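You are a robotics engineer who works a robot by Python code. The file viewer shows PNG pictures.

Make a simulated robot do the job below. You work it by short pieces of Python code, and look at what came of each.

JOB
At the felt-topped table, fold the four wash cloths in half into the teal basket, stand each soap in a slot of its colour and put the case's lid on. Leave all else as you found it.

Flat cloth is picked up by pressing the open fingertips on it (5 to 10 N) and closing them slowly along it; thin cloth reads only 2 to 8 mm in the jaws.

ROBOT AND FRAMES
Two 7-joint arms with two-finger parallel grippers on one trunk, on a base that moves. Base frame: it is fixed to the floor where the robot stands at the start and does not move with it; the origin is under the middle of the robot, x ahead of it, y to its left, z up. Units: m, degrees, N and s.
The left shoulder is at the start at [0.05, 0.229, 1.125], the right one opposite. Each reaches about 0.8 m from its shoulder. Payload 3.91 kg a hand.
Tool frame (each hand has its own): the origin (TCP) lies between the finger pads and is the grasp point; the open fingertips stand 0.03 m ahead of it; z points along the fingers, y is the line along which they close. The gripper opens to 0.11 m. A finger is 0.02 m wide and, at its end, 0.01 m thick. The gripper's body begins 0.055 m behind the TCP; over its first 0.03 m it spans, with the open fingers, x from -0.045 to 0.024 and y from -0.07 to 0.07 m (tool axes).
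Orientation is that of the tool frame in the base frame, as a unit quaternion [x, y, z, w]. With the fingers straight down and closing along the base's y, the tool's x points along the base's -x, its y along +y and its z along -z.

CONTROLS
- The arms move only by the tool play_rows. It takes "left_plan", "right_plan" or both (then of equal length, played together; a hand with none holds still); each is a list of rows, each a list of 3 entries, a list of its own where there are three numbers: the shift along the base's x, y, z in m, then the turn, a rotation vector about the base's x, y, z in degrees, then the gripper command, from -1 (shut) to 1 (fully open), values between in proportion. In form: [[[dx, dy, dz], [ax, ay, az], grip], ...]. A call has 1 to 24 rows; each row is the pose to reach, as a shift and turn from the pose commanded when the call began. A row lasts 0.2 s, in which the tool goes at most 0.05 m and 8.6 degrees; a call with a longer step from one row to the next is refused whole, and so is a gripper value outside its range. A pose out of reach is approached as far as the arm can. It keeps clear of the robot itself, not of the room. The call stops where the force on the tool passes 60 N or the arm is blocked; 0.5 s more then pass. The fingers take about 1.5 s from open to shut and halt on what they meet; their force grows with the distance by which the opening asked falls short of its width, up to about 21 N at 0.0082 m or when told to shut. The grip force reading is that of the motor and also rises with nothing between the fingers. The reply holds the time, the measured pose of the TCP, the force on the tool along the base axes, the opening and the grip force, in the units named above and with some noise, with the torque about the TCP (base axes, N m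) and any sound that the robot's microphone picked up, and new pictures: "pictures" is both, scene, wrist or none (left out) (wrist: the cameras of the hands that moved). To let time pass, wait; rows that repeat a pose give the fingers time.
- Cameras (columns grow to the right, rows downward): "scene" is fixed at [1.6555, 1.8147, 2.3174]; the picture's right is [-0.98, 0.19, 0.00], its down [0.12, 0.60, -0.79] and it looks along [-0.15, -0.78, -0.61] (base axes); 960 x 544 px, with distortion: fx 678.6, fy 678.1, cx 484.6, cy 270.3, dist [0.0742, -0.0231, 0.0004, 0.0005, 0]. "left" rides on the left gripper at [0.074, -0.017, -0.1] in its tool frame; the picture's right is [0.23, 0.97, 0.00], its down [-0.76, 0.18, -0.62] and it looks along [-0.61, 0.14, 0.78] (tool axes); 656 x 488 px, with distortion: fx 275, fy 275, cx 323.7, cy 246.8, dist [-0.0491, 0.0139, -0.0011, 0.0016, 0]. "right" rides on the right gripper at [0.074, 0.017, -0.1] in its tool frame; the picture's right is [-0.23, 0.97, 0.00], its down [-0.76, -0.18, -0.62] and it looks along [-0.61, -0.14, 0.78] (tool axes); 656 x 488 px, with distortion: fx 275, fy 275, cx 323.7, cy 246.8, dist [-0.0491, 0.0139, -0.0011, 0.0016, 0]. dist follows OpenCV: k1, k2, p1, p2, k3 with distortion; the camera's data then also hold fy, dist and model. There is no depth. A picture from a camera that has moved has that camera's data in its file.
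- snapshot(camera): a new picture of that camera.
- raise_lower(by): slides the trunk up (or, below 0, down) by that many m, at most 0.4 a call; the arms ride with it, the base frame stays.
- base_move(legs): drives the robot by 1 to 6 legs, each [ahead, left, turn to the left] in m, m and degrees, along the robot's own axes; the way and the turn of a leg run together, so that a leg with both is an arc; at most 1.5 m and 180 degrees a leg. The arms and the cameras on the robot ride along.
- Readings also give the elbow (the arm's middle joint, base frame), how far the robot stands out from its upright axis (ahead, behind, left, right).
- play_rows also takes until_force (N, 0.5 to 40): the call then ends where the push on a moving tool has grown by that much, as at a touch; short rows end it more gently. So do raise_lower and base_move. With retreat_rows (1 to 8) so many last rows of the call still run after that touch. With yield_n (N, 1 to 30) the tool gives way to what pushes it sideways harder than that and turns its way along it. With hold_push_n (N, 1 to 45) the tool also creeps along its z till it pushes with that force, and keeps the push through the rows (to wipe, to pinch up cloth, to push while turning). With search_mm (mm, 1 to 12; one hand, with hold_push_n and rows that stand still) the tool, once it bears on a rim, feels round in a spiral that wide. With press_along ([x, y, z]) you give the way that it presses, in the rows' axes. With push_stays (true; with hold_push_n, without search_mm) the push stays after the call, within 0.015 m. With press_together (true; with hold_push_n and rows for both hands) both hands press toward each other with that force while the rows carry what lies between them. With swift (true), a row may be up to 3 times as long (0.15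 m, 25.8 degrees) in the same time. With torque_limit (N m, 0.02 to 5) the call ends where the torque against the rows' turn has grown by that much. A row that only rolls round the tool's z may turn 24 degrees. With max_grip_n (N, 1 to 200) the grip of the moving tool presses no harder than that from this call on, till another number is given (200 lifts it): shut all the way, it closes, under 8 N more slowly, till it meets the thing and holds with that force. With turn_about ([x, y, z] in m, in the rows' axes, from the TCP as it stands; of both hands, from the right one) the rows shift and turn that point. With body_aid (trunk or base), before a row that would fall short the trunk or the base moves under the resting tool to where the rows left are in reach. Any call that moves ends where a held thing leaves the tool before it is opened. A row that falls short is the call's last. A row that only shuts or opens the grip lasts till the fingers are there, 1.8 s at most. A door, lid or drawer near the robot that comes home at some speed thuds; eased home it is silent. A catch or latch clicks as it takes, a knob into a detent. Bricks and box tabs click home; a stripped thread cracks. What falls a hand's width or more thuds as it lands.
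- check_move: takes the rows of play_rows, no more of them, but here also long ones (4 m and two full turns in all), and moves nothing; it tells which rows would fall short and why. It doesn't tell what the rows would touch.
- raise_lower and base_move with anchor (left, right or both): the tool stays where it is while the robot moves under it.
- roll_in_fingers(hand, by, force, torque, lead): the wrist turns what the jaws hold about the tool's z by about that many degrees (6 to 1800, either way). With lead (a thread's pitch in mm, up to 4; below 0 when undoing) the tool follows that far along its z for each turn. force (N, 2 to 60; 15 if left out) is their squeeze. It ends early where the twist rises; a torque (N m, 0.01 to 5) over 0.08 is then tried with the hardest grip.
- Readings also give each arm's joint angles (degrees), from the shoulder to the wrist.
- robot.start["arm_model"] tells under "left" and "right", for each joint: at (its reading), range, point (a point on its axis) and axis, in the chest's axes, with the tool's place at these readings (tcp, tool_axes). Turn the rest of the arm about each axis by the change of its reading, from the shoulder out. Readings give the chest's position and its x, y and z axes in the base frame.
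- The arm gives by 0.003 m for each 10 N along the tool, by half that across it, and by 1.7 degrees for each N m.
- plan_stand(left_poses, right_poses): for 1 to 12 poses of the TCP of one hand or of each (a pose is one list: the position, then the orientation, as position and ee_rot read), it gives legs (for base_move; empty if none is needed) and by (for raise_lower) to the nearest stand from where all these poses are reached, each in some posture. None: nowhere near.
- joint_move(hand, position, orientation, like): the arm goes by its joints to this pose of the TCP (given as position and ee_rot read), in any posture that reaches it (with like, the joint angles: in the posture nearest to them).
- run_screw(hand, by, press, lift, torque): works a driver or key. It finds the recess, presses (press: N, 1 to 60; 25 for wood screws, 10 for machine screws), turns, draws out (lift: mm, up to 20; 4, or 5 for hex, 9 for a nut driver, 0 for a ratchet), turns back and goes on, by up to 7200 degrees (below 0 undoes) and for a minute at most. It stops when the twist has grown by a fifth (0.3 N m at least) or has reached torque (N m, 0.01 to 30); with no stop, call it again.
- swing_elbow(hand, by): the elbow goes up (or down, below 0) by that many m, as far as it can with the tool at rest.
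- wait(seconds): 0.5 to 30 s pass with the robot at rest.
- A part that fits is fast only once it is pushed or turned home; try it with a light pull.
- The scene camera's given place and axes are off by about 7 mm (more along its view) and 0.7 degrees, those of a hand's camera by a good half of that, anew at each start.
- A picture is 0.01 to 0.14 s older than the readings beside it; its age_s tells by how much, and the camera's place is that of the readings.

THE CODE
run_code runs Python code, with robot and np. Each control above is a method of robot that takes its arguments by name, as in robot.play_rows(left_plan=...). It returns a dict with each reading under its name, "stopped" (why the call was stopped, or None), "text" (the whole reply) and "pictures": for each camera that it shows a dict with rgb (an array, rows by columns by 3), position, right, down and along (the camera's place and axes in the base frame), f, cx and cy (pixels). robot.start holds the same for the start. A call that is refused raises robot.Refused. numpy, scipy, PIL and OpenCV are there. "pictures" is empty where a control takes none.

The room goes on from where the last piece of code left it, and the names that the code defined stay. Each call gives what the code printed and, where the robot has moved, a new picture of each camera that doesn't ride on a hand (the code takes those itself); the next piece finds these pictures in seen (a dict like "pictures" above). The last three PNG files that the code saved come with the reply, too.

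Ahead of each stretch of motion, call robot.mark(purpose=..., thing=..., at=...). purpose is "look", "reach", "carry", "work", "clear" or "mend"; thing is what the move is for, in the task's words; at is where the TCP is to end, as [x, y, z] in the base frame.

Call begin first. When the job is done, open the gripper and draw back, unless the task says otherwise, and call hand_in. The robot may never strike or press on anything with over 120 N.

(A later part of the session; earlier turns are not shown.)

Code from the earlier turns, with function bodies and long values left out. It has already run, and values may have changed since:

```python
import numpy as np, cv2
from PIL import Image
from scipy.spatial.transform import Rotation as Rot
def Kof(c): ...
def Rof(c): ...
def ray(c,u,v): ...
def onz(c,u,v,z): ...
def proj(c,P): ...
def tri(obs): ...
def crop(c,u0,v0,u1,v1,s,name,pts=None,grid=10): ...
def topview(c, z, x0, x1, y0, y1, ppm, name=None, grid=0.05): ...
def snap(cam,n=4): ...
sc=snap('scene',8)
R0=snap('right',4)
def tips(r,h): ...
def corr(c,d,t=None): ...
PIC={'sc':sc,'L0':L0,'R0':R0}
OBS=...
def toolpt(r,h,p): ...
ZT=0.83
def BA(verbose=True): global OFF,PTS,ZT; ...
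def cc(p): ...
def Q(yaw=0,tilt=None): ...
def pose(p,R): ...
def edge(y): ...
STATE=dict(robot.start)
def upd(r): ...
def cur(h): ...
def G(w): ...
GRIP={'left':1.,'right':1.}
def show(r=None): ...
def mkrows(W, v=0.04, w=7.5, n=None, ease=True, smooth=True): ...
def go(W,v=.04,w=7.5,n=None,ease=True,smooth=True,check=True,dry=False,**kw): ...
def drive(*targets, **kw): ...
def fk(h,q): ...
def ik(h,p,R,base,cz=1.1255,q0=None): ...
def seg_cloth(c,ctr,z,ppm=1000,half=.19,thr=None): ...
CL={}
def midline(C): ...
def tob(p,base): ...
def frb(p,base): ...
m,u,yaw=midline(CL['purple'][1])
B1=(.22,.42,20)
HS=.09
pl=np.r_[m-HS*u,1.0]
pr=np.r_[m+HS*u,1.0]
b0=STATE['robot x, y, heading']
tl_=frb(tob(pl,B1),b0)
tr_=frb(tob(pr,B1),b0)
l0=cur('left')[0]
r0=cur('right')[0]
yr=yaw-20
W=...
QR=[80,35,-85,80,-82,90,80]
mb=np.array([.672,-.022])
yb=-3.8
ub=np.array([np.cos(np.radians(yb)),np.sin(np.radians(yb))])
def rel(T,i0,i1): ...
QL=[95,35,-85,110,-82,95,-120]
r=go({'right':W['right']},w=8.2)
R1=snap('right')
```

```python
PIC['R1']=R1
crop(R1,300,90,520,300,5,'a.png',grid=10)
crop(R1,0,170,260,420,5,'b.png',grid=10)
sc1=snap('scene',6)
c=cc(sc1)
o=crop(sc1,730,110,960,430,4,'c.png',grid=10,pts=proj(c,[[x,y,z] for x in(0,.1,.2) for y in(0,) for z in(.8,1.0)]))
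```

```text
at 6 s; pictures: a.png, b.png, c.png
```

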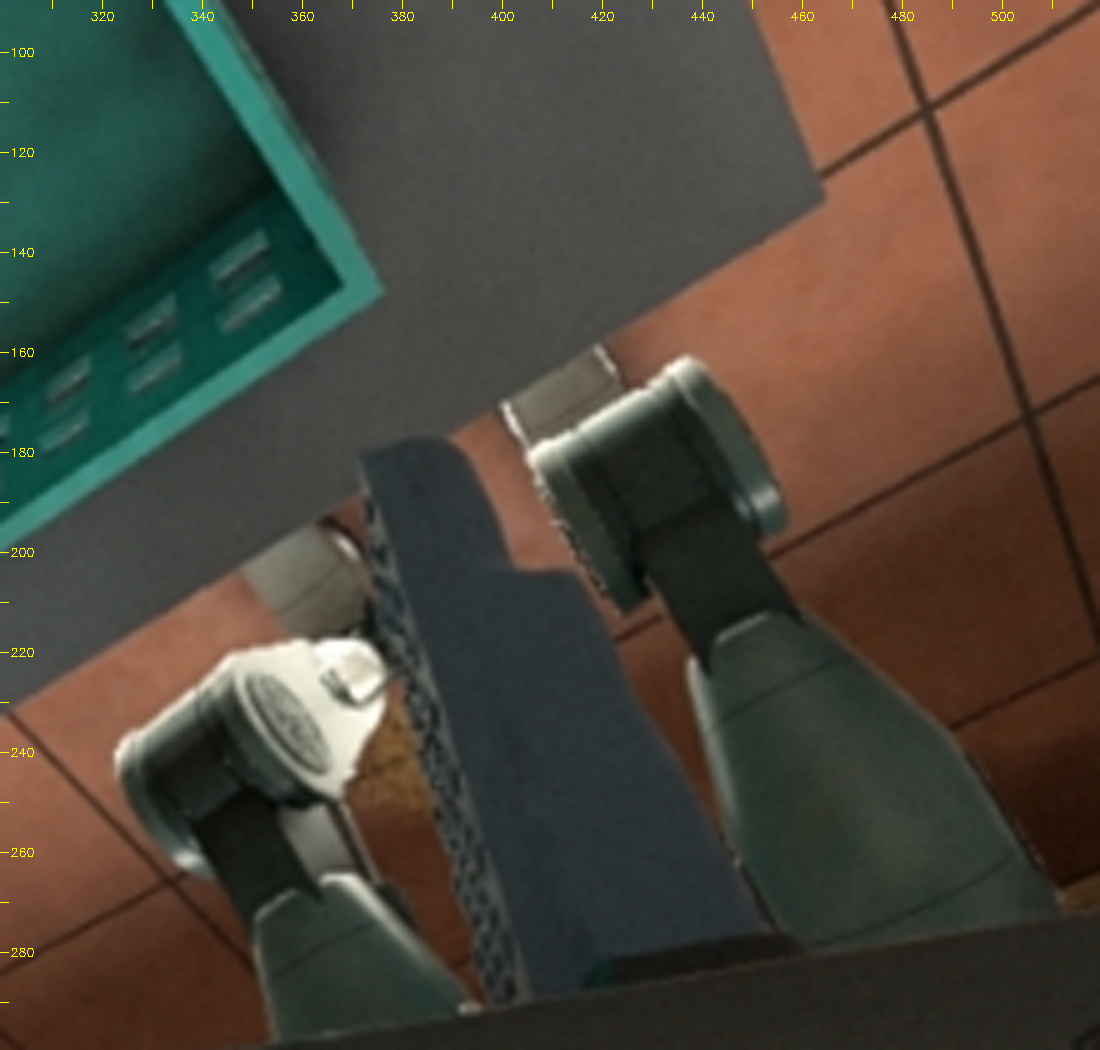

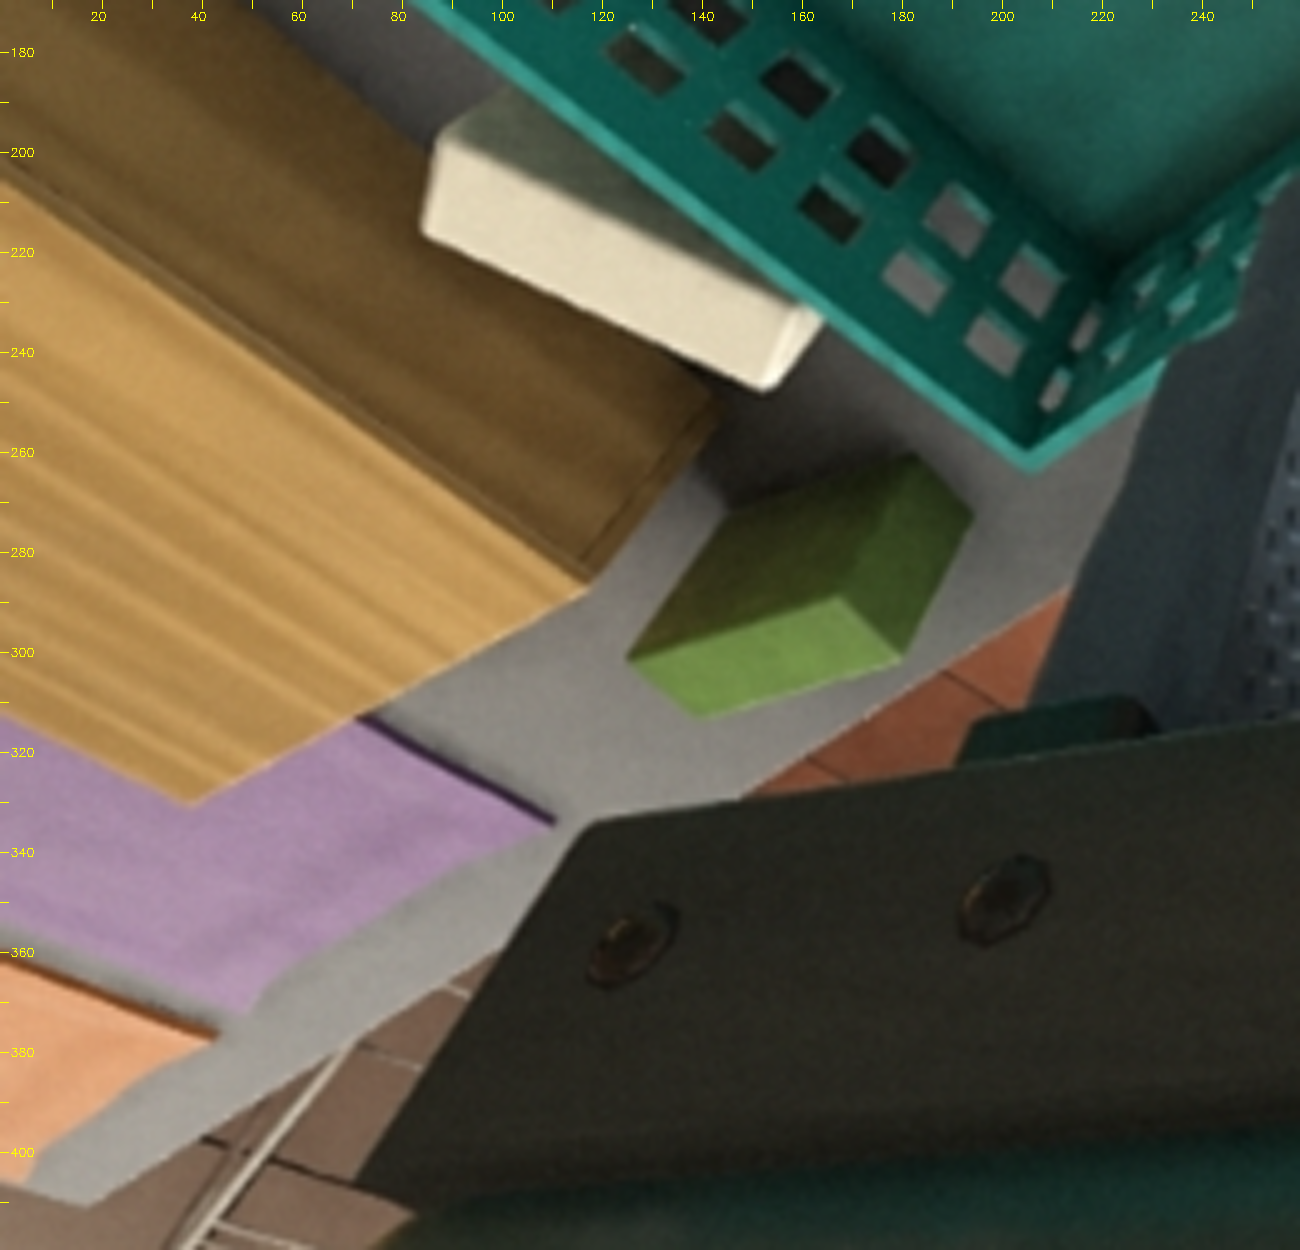

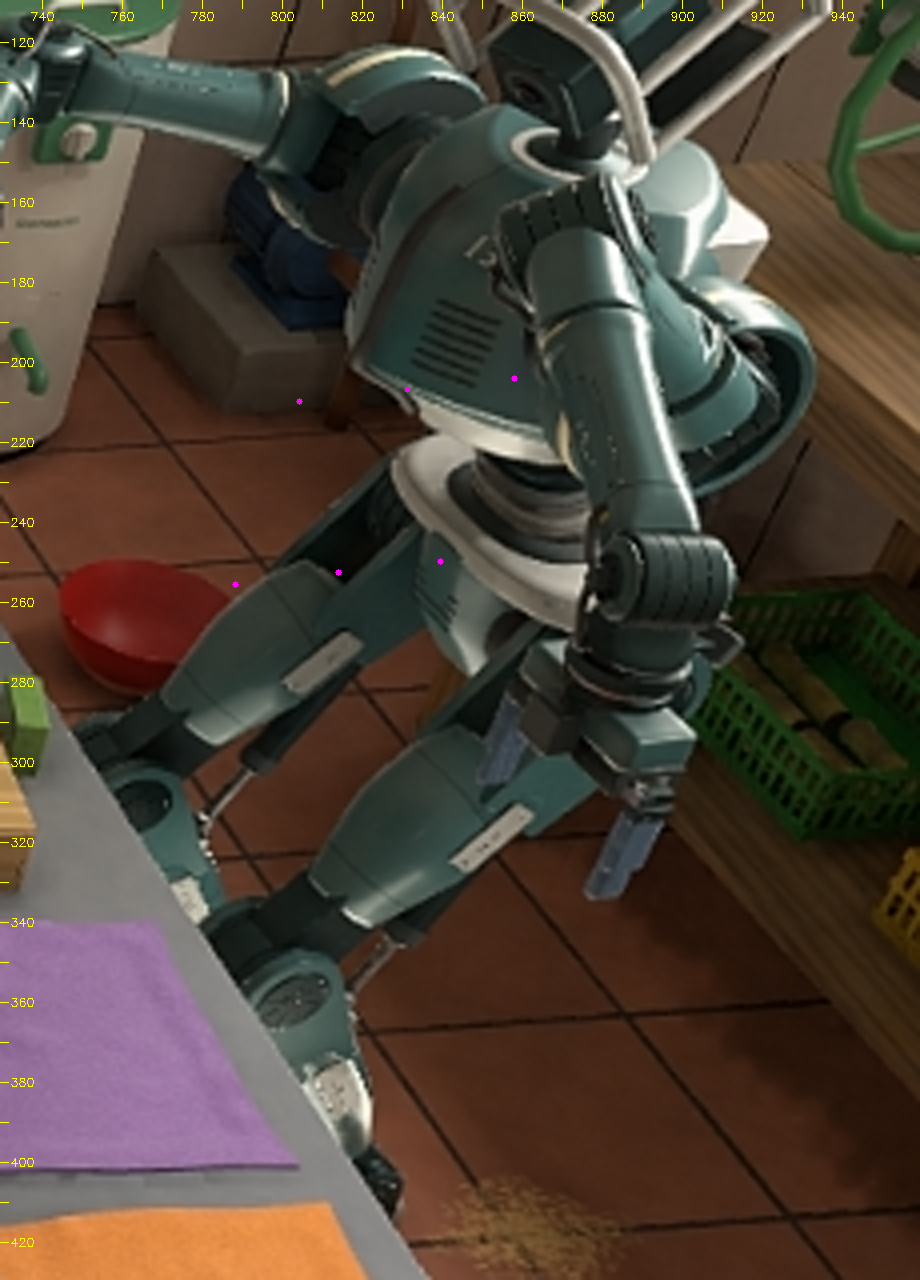

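```python
def add(n,pic,uv,z='keep'):
    if n not in OBS: OBS[n]=(None if z=='keep' else z,{})
    OBS[n][1][pic]=uv
add('T1','R1',(464.7,129.7));add('T2','R1',(17,411));add('baskA','R1',(376.5,148));add('lidA','R1',(117,287.5))
add('baskB','R1',(206,264));add('baskB','sc',(721.5,259));add('lidB','R1',(38,330.7));add('lidB','sc',(738.2,316.3))
add('pA','R1',(111,334.5));add('pB','R1',(49,372.7));add('oA','R1',(43,378));add('oB','R1',(4,406))
BA()
print('knee outer L',tri([(cc(sc),803,359),(cc(R1),329,250)]),'knee inner R',tri([(cc(sc),766,310),(cc(R1),415,197)]))
q,e=ik('left',tl_,Q(yr),b0,q0=QL);print(q,e)
robot.mark(purpose='reach',thing='purple wash cloth',at=[float(x) for x in pl[:2]]+[.85])
r=upd(robot.joint_move(hand='left',position=[float(x) for x in tl_],orientation=Q(yr).as_quat().tolist(),like=[float(x) for x in q]));show(r)
```

```text
res T1 R0 [-0.4  1.4]
  known sc [ 0.1 -0.8]
  known sc [-0.6 -0.3]
  known sc [0.  0.1]
  known sc [-0.2 -0.4]
  known L0 [ 0.4 -0.6]
  known L0 [ 0.9 -0.9]
  known L0 [-0.7  1.3]
  known R0 [ 0.9 -0.3]
  known R0 [1.7 1.3]
  known R0 [-1.4 -1.4]
cost 11.363653046416406 ZT 0.8191842751937864
scene [-1.1 -2.1  1.4] [0.07 0.74 0.51]
left [ 0.6 -4.2 -3.8] [-0.2   0.33 -0.09]
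right [-0.6 -0.3  3.1] [-0.23 -0.   -0.64]
L0 [-1.6 -0.9  0.2]
R0 [ 0.9 -0.4  1.1]
R1 [ 0.9  0.6 -0.8]
T1 [ 0.4356 -0.1861  0.8188]
T2 [0.5203 0.9859 0.819 ]
T3 [ 1.0922 -0.2324  0.819 ]
T4 [1.178  0.9395 0.8192]
pA [0.5101 0.4244 0.8222]
pB [0.5369 0.6714 0.8222]
oA [0.5367 0.7066 0.8227]
oB [0.5515 0.9549 0.8223]
lidA [0.5633 0.1987 0.8846]
baskA [ 0.5048 -0.114   0.891 ]
caseW [1.0665 0.009  0.8503]
caseW2 [0.9088 0.0186 0.8504]
baskB [0.5183 0.084  0.889 ]
lidB [0.5966 0.3682 0.8854]
knee outer L (array([0.15909114, 0.19820908, 0.4490261 ]), [0.0074, 0.0074]) knee inner R (array([ 0.14836771, -0.09171638,  0.44358494]), [0.0057, 0.0057])
[  97.   17.  -85.  108.  -82.   95. -115.] 0.0
t 15.2 stopped None base [0.0031, -0.0004, -0.0] chest z 1.1259
  left [3.6430e-01 2.0000e-04 1.0004e+00] yaw -26.6 z [ 0.002 -0.    -1.   ] F [0.0, 0.2, -0.4] w 0.1099 gf 0.0 j [95, 17, -83, 107, -83, 96, -115]
  right [ 0.5258 -0.0808  0.9998] yaw 153.5 z [-0.    -0.002 -1.   ] F [-0.4, -0.8, 0.2] w 0.0508 gf 0.1 j [101, 20, -95, 77, -80, 92, 83]
at 15 s; pictures: scene
```

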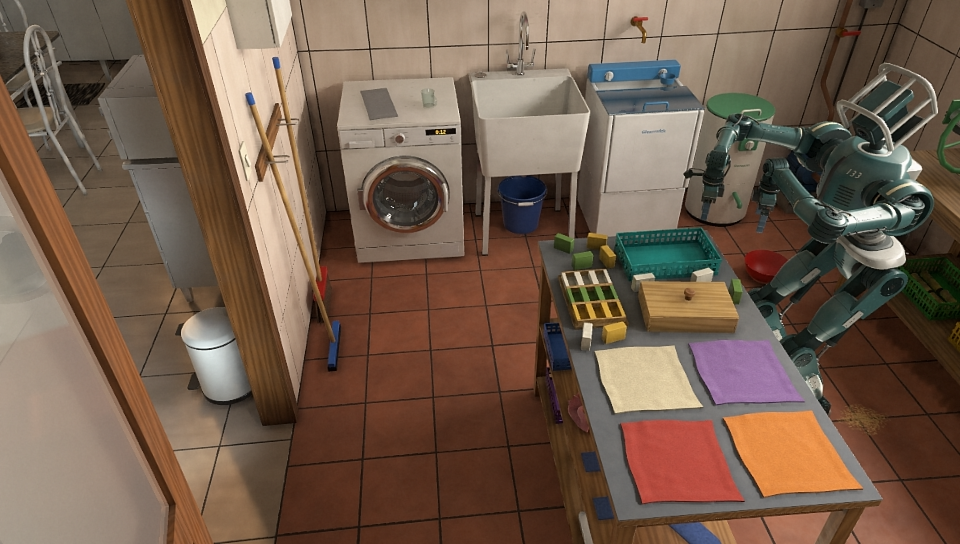

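```python
robot.mark(purpose='reach',thing='purple wash cloth',at=[float(x) for x in pl[:2]]+[1.0])
r=drive(B1);show(r)
L2=snap('left');R2=snap('right');PIC['L2']=L2;PIC['R2']=R2
P,C=CL['purple']
crop(L2,0,0,656,400,2,'a.png',grid=20,pts=proj(cc(L2),np.c_[C,[ZT+.003]*4]))
crop(R2,0,0,656,400,2,'b.png',grid=20,pts=proj(cc(R2),np.c_[C,[ZT+.003]*4]))
```

```text
legs [[0.288, 0.378, 20.0]]
t 19.1 stopped None base [0.2214, 0.4203, 20.1] chest z 1.1258
  left [0.5624 0.5444 0.9998] yaw -6.2 z [ 0.002 -0.002 -1.   ] F [0.0, 0.1, -0.2] w 0.1099 gf 0.1 j [95, 17, -83, 107, -83, 96, -115]
  right [0.7414 0.5249 1.0002] yaw 173.8 z [ 0.002 -0.002 -1.   ] F [0.4, -0.8, 0.2] w 0.0508 gf 0.0 j [101, 20, -95, 77, -80, 92, 83]
at 19 s; pictures: scene, a.png, b.png
```

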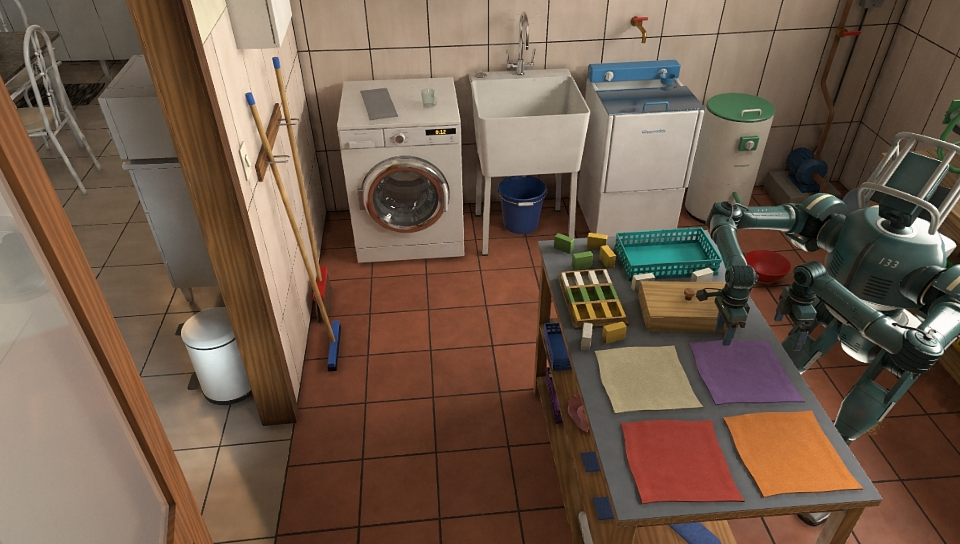

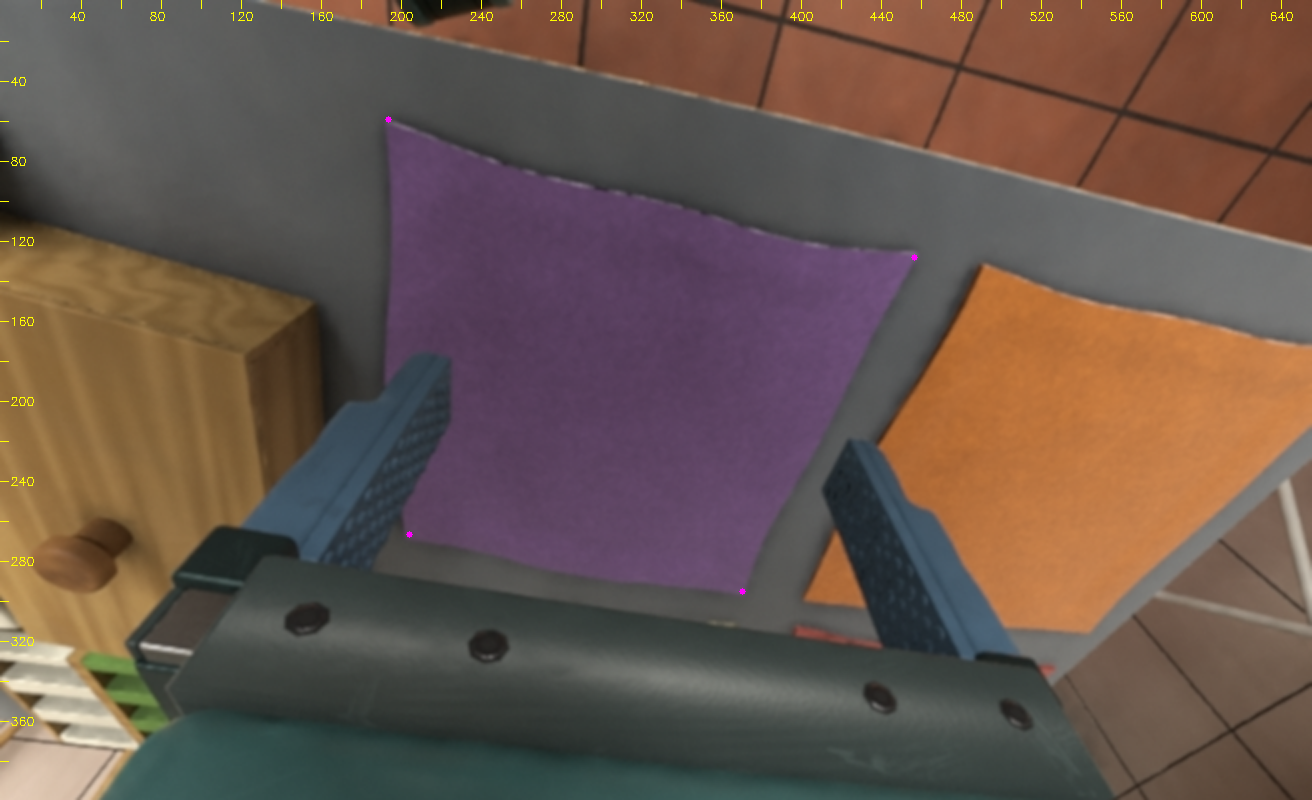

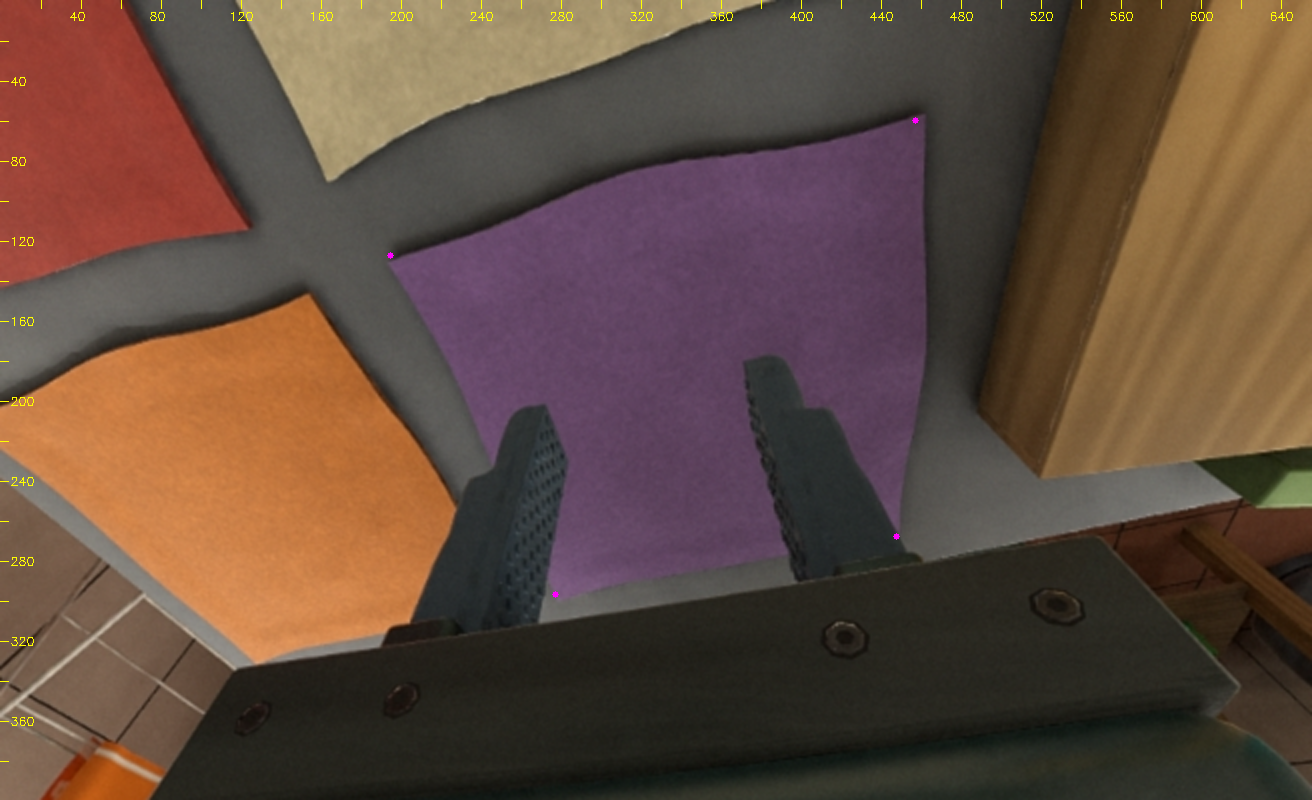

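```python
add('pA','L2',(192.5,59.5));add('pB','L2',(456.5,126));add('pC','L2',(370.5,296),.003);add('pD','L2',(201,268),.003)
add('pC','R2',(194.5,130));add('pD','R2',(461,57));add('pB','R2',(276.5,299));add('pC','sc',(715.5,403.7));add('pD','sc',(688,343))
add('oA','L2',(491,131.5));add('oD','L2',(401.5,300),.003);add('oD','R2',(154,146.5));add('oD','sc',(722.3,417));add('oB','R2',(127,332))
add('lidB','L2',(123,176.5));add('lidB','R2',(520.5,238.5))
add('cB','R2',(163.5,91),.003);add('cB','sc',(702.5,406.5));add('rA','R2',(124,114),.003);add('rA','sc',(711.5,420))
BA()
def midline2(P,C):
    # mean of the two side edges, as a line along the fold
    m,u,yaw=midline(C);n=np.array([-u[1],u[0]]);s=(P-m)@u;t=(P-m)@n
    f=[np.polyfit(s[k],t[k],1) for k in[(t>.1)&(np.abs(s)<.112),(t<-.1)&(np.abs(s)<.112)]]
    return np.round(np.mean(f,0),4),np.round(f[0][1]-f[1][1],4)
for c in(sc,):
    P,C,A=seg_cloth(cc(c),(.65,.535),ZT+.003);print(midline(C),midline2(P,C))
C=np.array([PTS[k][:2] for k in('pA','pB','pC','pD')]);print(midline(C))
a=topview(cc(L2),ZT+.003,.48,.82,.37,.70,1800,'a.png');a=np.array(Image.open('a.png'))
topview(cc(R2),ZT+.003,.48,.82,.37,.70,1800,'b.png');b=np.array(Image.open('b.png'))
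Image.fromarray(np.hstack([a,b])).save('a.png')
```

```text
res T1 R0 [-0.4  1.5]
  res lidB L2 [-1.7  0.3]
  res pD L2 [1.3 0.2]
  known sc [ 0.1 -0.9]
  known sc [-0.7 -0.3]
  known sc [0.1 0.1]
  known sc [-0.2 -0.5]
  known L0 [ 1.2 -0.3]
  known L0 [ 0.2 -0.9]
  known L0 [-1.2  1.2]
  known R0 [ 0.7 -0. ]
  known R0 [1.6 1.6]
  known R0 [-1.3 -1.2]
cost 18.451036304785244 ZT 0.8190829903978893
scene [ 0.3 -0.3  2. ] [0.05 0.77 0.56]
left [ 0.7 -3.4 -4.9] [-0.44  0.33 -0.08]
right [-0.5 -0.3  3.3] [-0.29  0.01 -0.65]
L0 [-0.9 -0.7  0.2]
R0 [ 1.  -0.5  1.2]
R1 [ 0.6  0.7 -0.6]
L2 [-1.4  0.2  0.9]
R2 [ 1.1 -0.5 -1. ]
T1 [ 0.4355 -0.1861  0.8187]
T2 [0.5197 0.9859 0.8188]
T3 [ 1.092  -0.2319  0.8189]
T4 [1.1771 0.9402 0.8191]
pA [0.51   0.4231 0.8222]
pB [0.5368 0.6714 0.8218]
oA [0.5366 0.7066 0.8226]
oB [0.5507 0.9547 0.8223]
lidA [0.5631 0.1983 0.8846]
baskA [ 0.5046 -0.114   0.8909]
caseW [1.066  0.0088 0.8491]
caseW2 [0.9084 0.0185 0.8496]
baskB [0.5182 0.084  0.8888]
lidB [0.5971 0.3705 0.8839]
pC [0.7858 0.6409 0.8221]
pD [0.7597 0.3944 0.8218]
oD [0.7876 0.6891 0.8222]
cB [0.8247 0.6462 0.8223]
rA [0.8221 0.6947 0.8222]
(array([0.64725, 0.53375]), array([ 0.99327482, -0.1157805 ]), np.float64(-6.648645183268898)) (array([-0.0139, -0.003 ]), np.float64(0.2494))
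(array([0.64808239, 0.53248253]), array([ 0.99303058, -0.11785697]), np.float64(-6.768438123806042))
at 19 s; pictures: b.png, a.png
```

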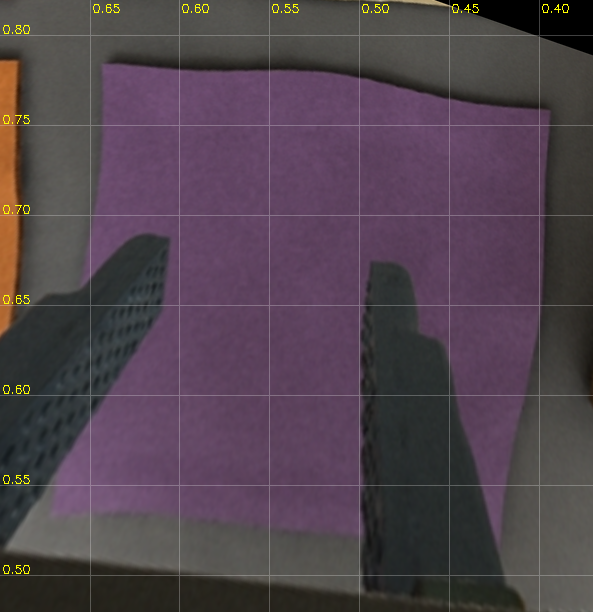

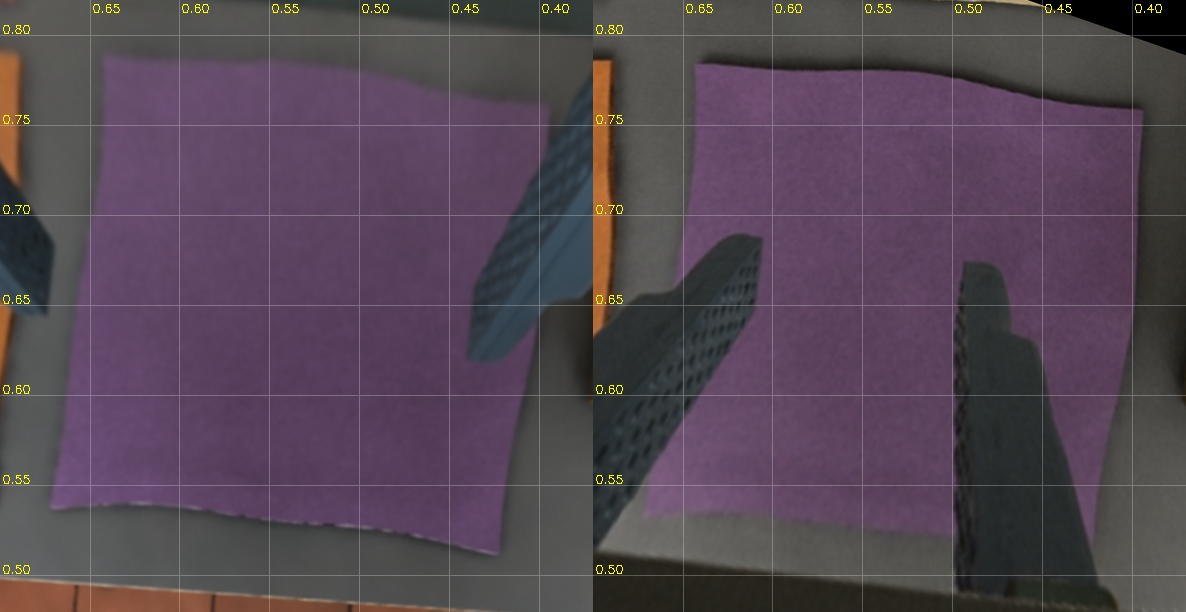

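```python
def uvec(y): return np.array([np.cos(np.radians(y)),np.sin(np.radians(y))])
def L3(p): return [float(x) for x in p]
m=np.array([.649,.531]);yaw=-7.;u=uvec(yaw)
pl=np.r_[m-HS*u,ZT+.04];pr=np.r_[m+HS*u,ZT+.04]
robot.mark(purpose='reach',thing='purple wash cloth',at=L3(pl))
r=go({'left':[(pl,Q(yaw),G(.05))],'right':[(pr,Q(yaw+180),G(.05))]},v=.022);show(r)
Z=[0,0,0]
rows=[[Z,Z,G(.05)]]*7+[[Z,Z,G(w)] for w in(.044,.038,.032,.026,.02,.014,0)]+[[Z,Z,-1]]
robot.mark(purpose='work',thing='purple wash cloth',at=L3(pl-[0,0,.008]))
r=upd(robot.play_rows(left_plan=rows,right_plan=rows,hold_push_n=7));GRIP.update(left=-1,right=-1);show(r);print(r['text'])
def hands(name='a.png',n=2):
    global Lc,Rc
    Lc=snap('left',n);Rc=snap('right',n);Image.fromarray(np.hstack([Lc['rgb'][:400],Rc['rgb'][:400]])).save(name)
hands()
s_=snap('scene',3);crop(s_,640,240,880,440,5,'b.png',grid=0)
```

```text
t 21.2 stopped None base [0.2215, 0.4206, 20.1] chest z 1.1255
  left [0.5603 0.5427 0.8596] yaw -6.9 z [-0.004  0.004 -1.   ] F [0.1, 0.4, 0.0] w 0.0499 gf 0.1 j [82, 16, -96, 107, -100, 85, -116]
  right [0.7386 0.5206 0.859 ] yaw 173.2 z [-0.002 -0.002 -1.   ] F [0.5, -1.1, 0.3] w 0.0508 gf 0.0 j [88, 21, -101, 78, -90, 78, 84]
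   left joints allow a turn about the tool's z of [50.0, -300.0]
   right joints allow a turn about the tool's z of [80.0, -250.0]
t 29.9 stopped None base [0.2215, 0.4206, 20.1] chest z 1.1257
  left [0.5604 0.5422 0.8533] yaw -7.1 z [ 0.     0.004 -1.   ] F [-0.6, 1.3, 6.8] w 0.0071 gf 4.7 j [81, 16, -96, 106, -100, 84, -116]
  right [0.7381 0.5213 0.8533] yaw 172.8 z [ 0.     0.002 -1.   ] F [-0.1, -2.0, 7.5] w 0.008 gf 6.6 j [87, 21, -101, 78, -90, 78, 85]
   left_mean force [-0.49, 0.9, 6.42]
   right_mean force [0.23, -1.44, 6.77]
   left joints allow a turn about the tool's z of [50.0, -300.0]
   right joints allow a turn about the tool's z of [80.0, -250.0]
t: 29.9
left_position: [0.5604, 0.5422, 0.8533]
left_ee_rot: [0.062, 0.998, 0.002, 0.0]
left_wrist_force: [-0.6, 1.3, 6.8]
left_mean force: [-0.49, 0.9, 6.42]
left_wrist_torque: [0.0, -0.01, 0.01]
left_width: 0.0071
left_gripper_force: 4.7
left_joint angles: [81.4, 16.0, -96.5, 106.5, -100.5, 84.2, -116.0]
left_elbow: [0.4459, 0.8169, 1.078]
right_position: [0.7381, 0.5213, 0.8533]
right_ee_rot: [0.998, -0.063, 0.0, -0.001]
right_wrist_force: [-0.1, -2.0, 7.5]
right_mean force: [0.23, -1.44, 6.77]
right_wrist_torque: [0.14, 0.02, 0.0]
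right_width: 0.008
right_gripper_force: 6.6
right_joint angles: [87.0, 20.7, -100.9, 77.8, -90.1, 77.6, 84.9]
right_elbow: [0.6571, 0.2389, 1.1062]
left joints allow a turn about the tool's z of: [50.0, -300.0]
right joints allow a turn about the tool's z of: [80.0, -250.0]
trunk travel left (down, up): [-0.346, 0.157]
robot x, y, heading: [0.2215, 0.4206, 20.1]
stands out: [0.6, 0.3, 0.35, 0.39]
chest position: [0.2198, 0.4183, 1.1257]
chest axes: [[0.9376, 0.3477, 0.0011], [-0.3477, 0.9376, -0.0001], [-0.0011, -0.0002, 1.0]]
at 30 s; pictures: scene, a.png, b.png
```

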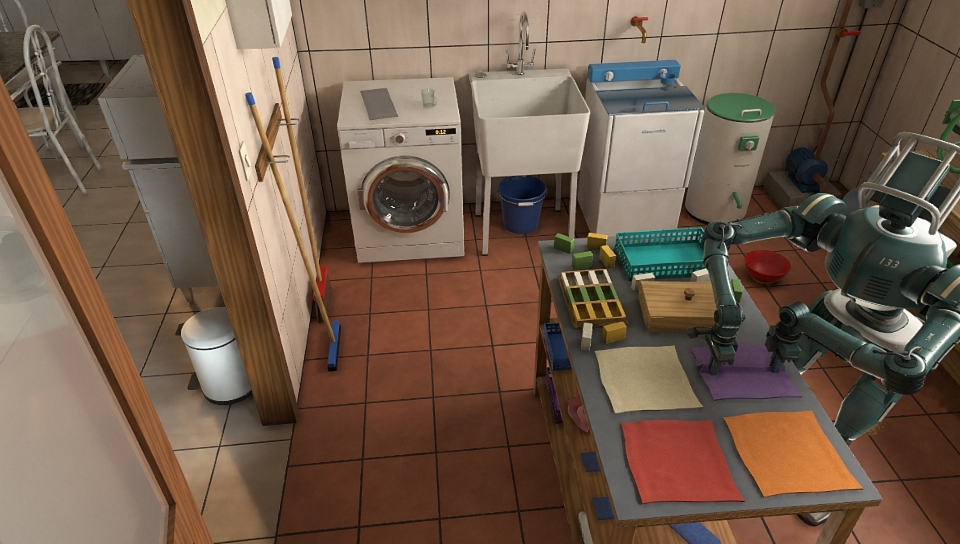

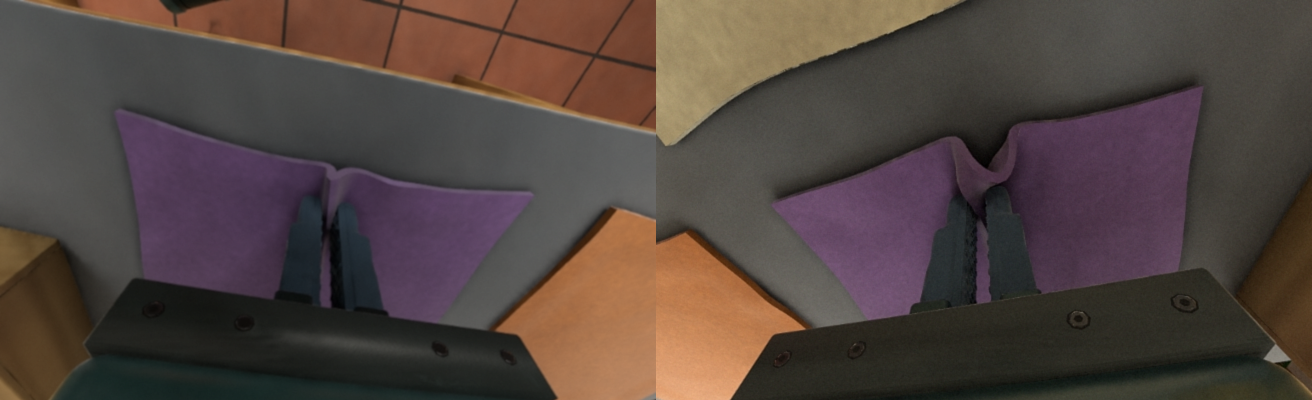

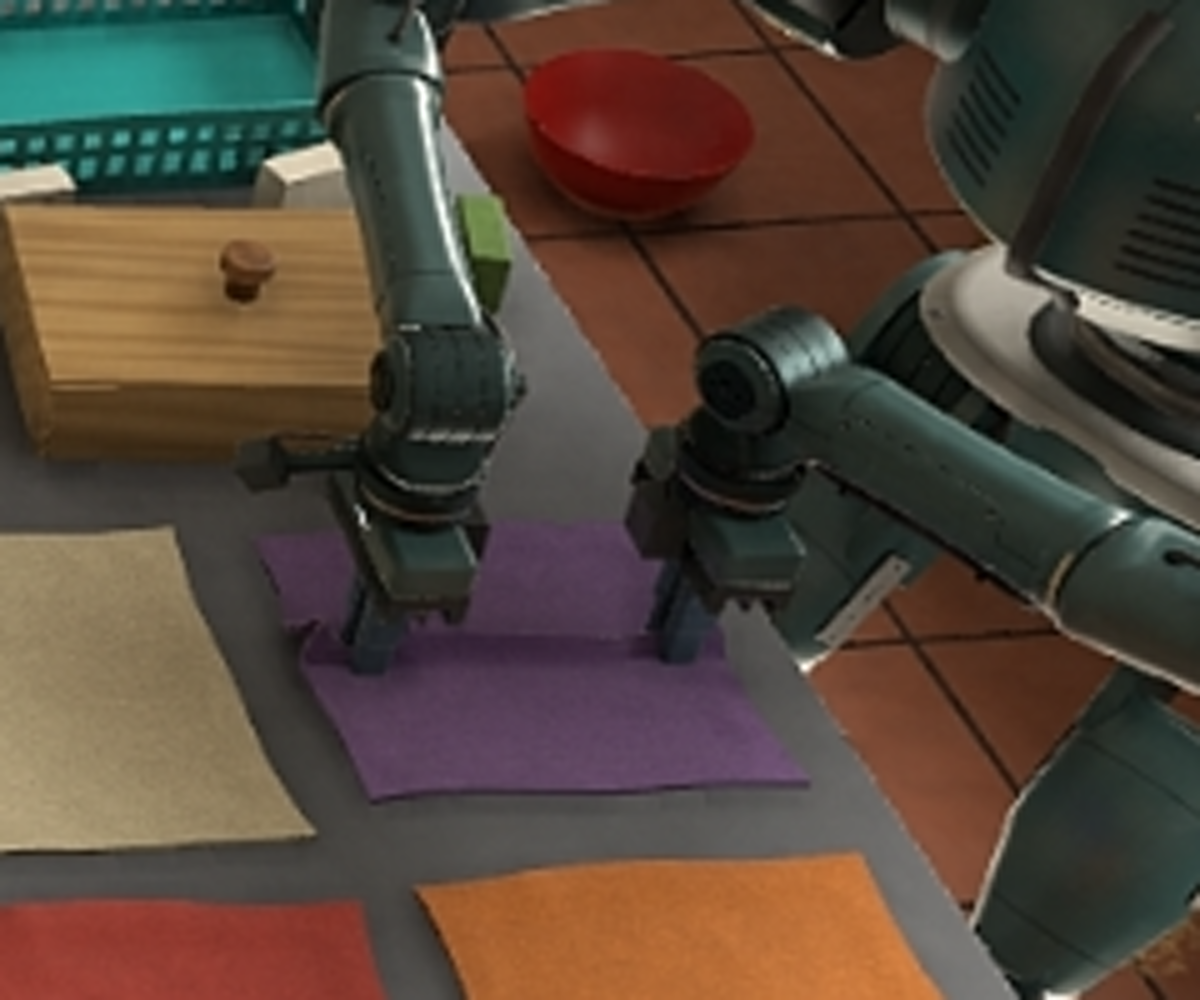

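```python
ZC=1.075
robot.mark(purpose='carry',thing='purple wash cloth',at=L3(np.r_[pl[:2],ZC]))
r=go({'left':[(np.r_[pl[:2],ZC],Q(yaw))],'right':[(np.r_[pr[:2],ZC],Q(yaw+180))]},v=.018);show(r)
hands()
s_=snap('scene',3);crop(s_,640,200,880,400,5,'b.png',grid=0)
```

```text
t 33.1 stopped None base [0.2215, 0.4206, 20.1] chest z 1.125
  left [0.5591 0.5425 1.0721] yaw -7.0 z [-0.002  0.    -1.   ] F [0.2, 0.4, -0.9] w 0.0062 gf 2.6 j [105, 16, -80, 103, -73, 100, -117]
  right [0.7385 0.5198 1.0717] yaw 173.3 z [-0.    -0.002 -1.   ] F [-0.2, -0.9, 0.2] w 0.0069 gf 3.5 j [106, 20, -90, 74, -77, 100, 82]
   left joints allow a turn about the tool's z of [50.0, -340.0]
   right joints allow a turn about the tool's z of [90.0, -250.0]
at 34 s; pictures: scene, a.png, b.png
```

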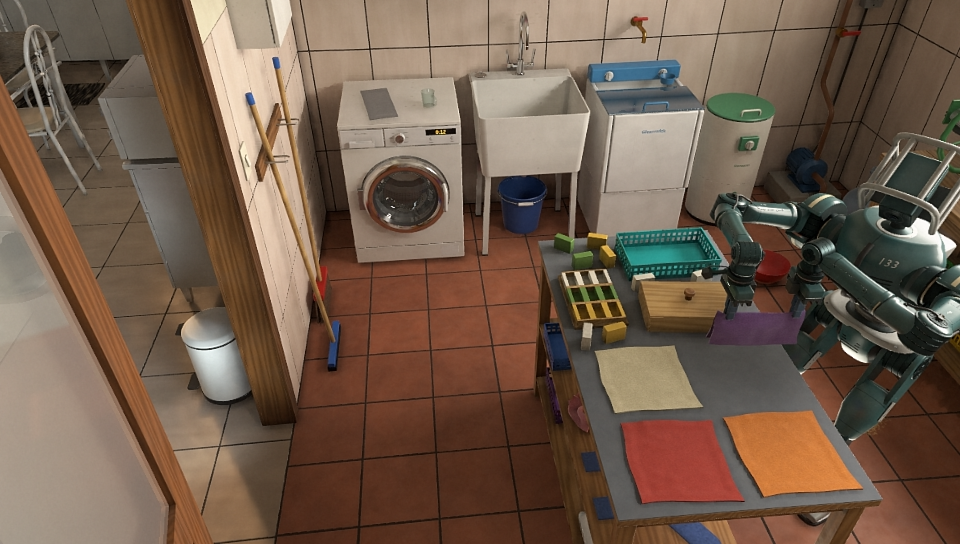

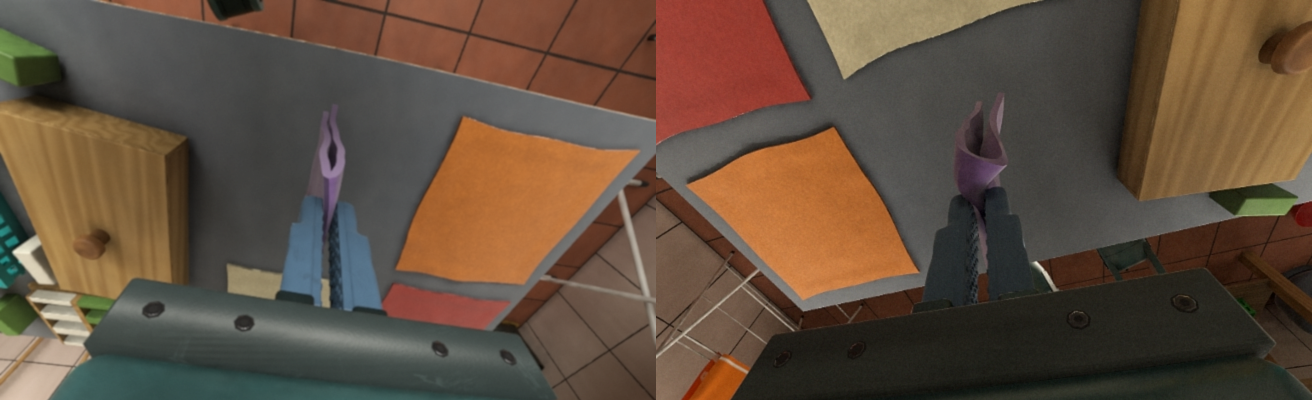

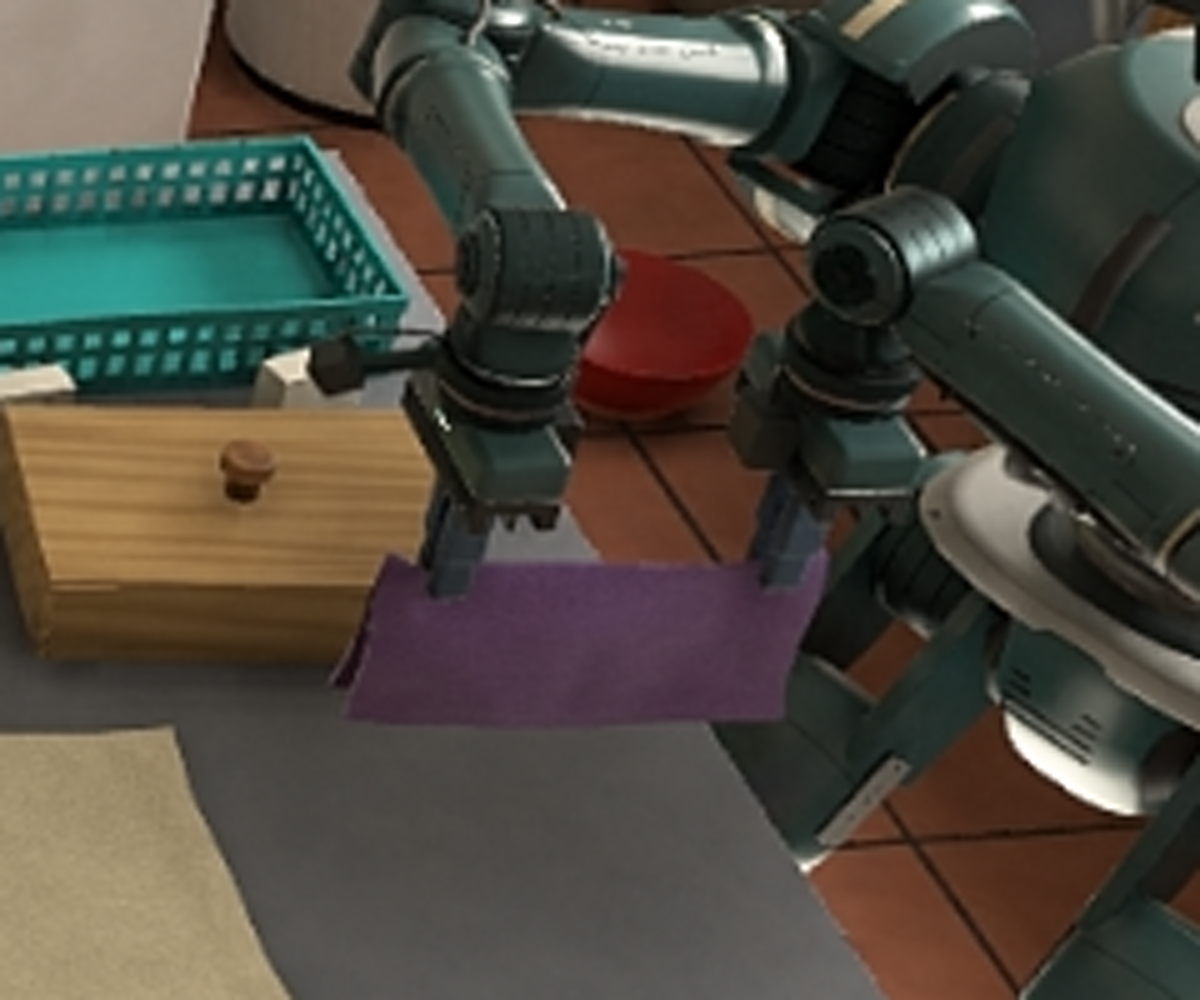

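```python
def onplane(c,u_,v_,p0,n):
    o,d=ray(c,u_,v_);return o+d*((np.array(p0)-o)@n)/(d@n)
n3=np.r_[-u[1],u[0],0]
for uv in[(709.5,343.3),(797,343.3),(750,344.5),(750,312.3)]: print(onplane(cc(s_),*uv,cur('left')[0]+n3*.005,n3).round(3))
BK=np.array([PTS['baskA'],PTS['baskB'],onz(cc(sc),631.5,265.3,.89),onz(cc(sc),616,232.7,.89)]);mb,ub,yb=midline(BK[:,:2]);print(mb,yb)
yb=-3.9;ub=uvec(yb);nb=np.array([-ub[1],ub[0]])
def laypose(h,t,zt,lean=0,tilt=0,hs=None,ds=0):
    hs=hs or HS;s=-1 if h=='left' else 1
    R=Rot.from_rotvec(np.r_[ub,0]*-lean,degrees=True)*Rot.from_rotvec(np.r_[nb,0]*-tilt,degrees=True)*Q(yb+(0 if h=='left' else 180))
    tip=np.r_[mb+ub*(s*hs+ds)+nb*t,zt]
    return tip-R.apply([0,0,.03]),R
def check_at(B,W):
    # would these world poses be reached from stand B?
    b=STATE['robot x, y, heading'];Rz=Rot.from_euler('z',b[2]-B[2],degrees=True);pl={}
    for h,l in W.items():
        p0,R0_=cur(h)
        pl[h+'_plan']=[[L3(frb(tob(a[0],B),b)-p0),L3((Rz*a[1]*R0_.inv()).as_rotvec(degrees=True)),-1] for a in l]
    return robot.check_move(**pl)['text']
ZF=ZT+.005
LAY=[(-.072,.2,0),(-.072,.108,0),(-.04,.09,2),(-.01,.068,6),(.017,.043,11),(.035,.014,15)]
W={h:[laypose(h,t,ZF+z,l) for t,z,l in LAY] for h in('left','right')}
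for B in[(.16,0,10),(.2,.08,10),(.17,.03,20),(.15,-.02,20),(.18,.05,0),(.2,.08,20)]: print(B,check_at(B,W))
print('leg',[tri([(cc(R0),a,b),(cc(R1),c_,d)]) for a,b,c_,d in []],[onz(cc(R0),a,b,0).round(3) for a,b in[(304,84),(318,84)]])
```

```text
[0.773 0.521 0.942]
[0.521 0.552 0.932]
[0.655 0.536 0.933]
[0.685 0.532 1.057]
[ 0.67072977 -0.02398207] -3.228188351458543
(0.16, 0, 10) every row is in reach
(0.2, 0.08, 10) left hand would fall short: row 1, 2 (row 1: joint 2 at its end (1 is at the shoulder); short by 0.021 m and 1.0 degrees; another posture of the arm reaches the last pose; with body_aid the robot looks for a place from which the rows are in reach)
(0.17, 0.03, 20) left hand would fall short: row 1, 2, 3 (row 1: joint 2 at its end (1 is at the shoulder); short by 0.04 m and 0.0 degrees; another posture of the arm reaches the last pose; with body_aid the robot looks for a place from which the rows are in reach)
(0.15, -0.02, 20) left hand would fall short: row 1, 2 (row 1: joint 2 at its end (1 is at the shoulder); short by 0.005 m and 0.0 degrees; another posture of the arm reaches the last pose; with body_aid the robot looks for a place from which the rows are in reach)
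(0.18, 0.05, 0) every row is in reach
(0.2, 0.08, 20) left hand would fall short: row 1, 2, 3 (row 1: joint 2 at its end (1 is at the shoulder); short by 0.077 m and 1.0 degrees; another posture of the arm reaches the last pose; with body_aid the robot looks for a place from which the rows are in reach)
leg [] [array([ 0.449, -0.175,  0.   ]), array([ 0.461, -0.128,  0.   ])]
at 34 s; pictures: scene
```

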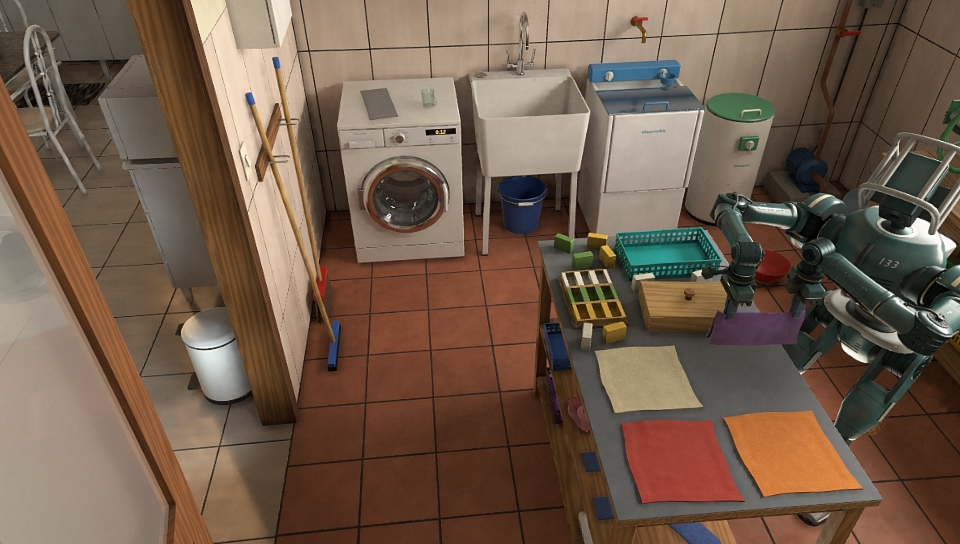

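```python
print('knob top',tri([(cc(sc),689,291.3),(cc(L2),37,282)]))
B2=(.16,0,10)
robot.mark(purpose='carry',thing='purple wash cloth',at=L3(laypose('left',.035,ZF+.014,15)[0]))
r=drive(B2);show(r)
r=go({h:[laypose(h,-.05,ZF+.195),laypose(h,-.07,ZF+.125)] for h in('left','right')},v=.018);show(r)
hands()
s_=snap('scene',3);crop(s_,590,150,790,310,6,'b.png',grid=0)
```

```text
knob top (array([0.71520375, 0.25855009, 0.91161997]), [0.0016, 0.0016])
legs [[-0.169, -0.391, -10.1]]
t 37.5 stopped None base [0.157, 0.0024, 10.3] chest z 1.1249
  left [0.5145 0.0636 1.0714] yaw -17.1 z [-0.003 -0.006 -1.   ] F [0.2, 0.2, -0.7] w 0.0062 gf 2.5 j [104, 16, -80, 103, -73, 100, -117]
  right [0.6868 0.0094 1.0716] yaw 163.3 z [-0.    -0.002 -1.   ] F [0.2, -1.0, 0.2] w 0.0067 gf 3.3 j [106, 20, -90, 74, -77, 99, 82]
t 41.6 stopped None base [0.157, 0.0022, 10.3] chest z 1.1251
  left [ 0.5762 -0.0884  0.9789] yaw -4.2 z [-0.002  0.002 -1.   ] F [0.0, 0.2, -0.2] w 0.0062 gf 2.2 j [98, -14, -90, 70, -82, 90, -110]
  right [ 0.7555 -0.101   0.9792] yaw 176.0 z [-0.002  0.004 -1.   ] F [-0.1, -0.9, 0.4] w 0.0067 gf 3.6 j [97, 32, -93, 70, -85, 92, 53]
   left joints allow a turn about the tool's z of [60.0, -290.0]
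   right joints allow a turn about the tool's z of [120.0, -220.0]
at 42 s; pictures: scene, a.png, b.png
```

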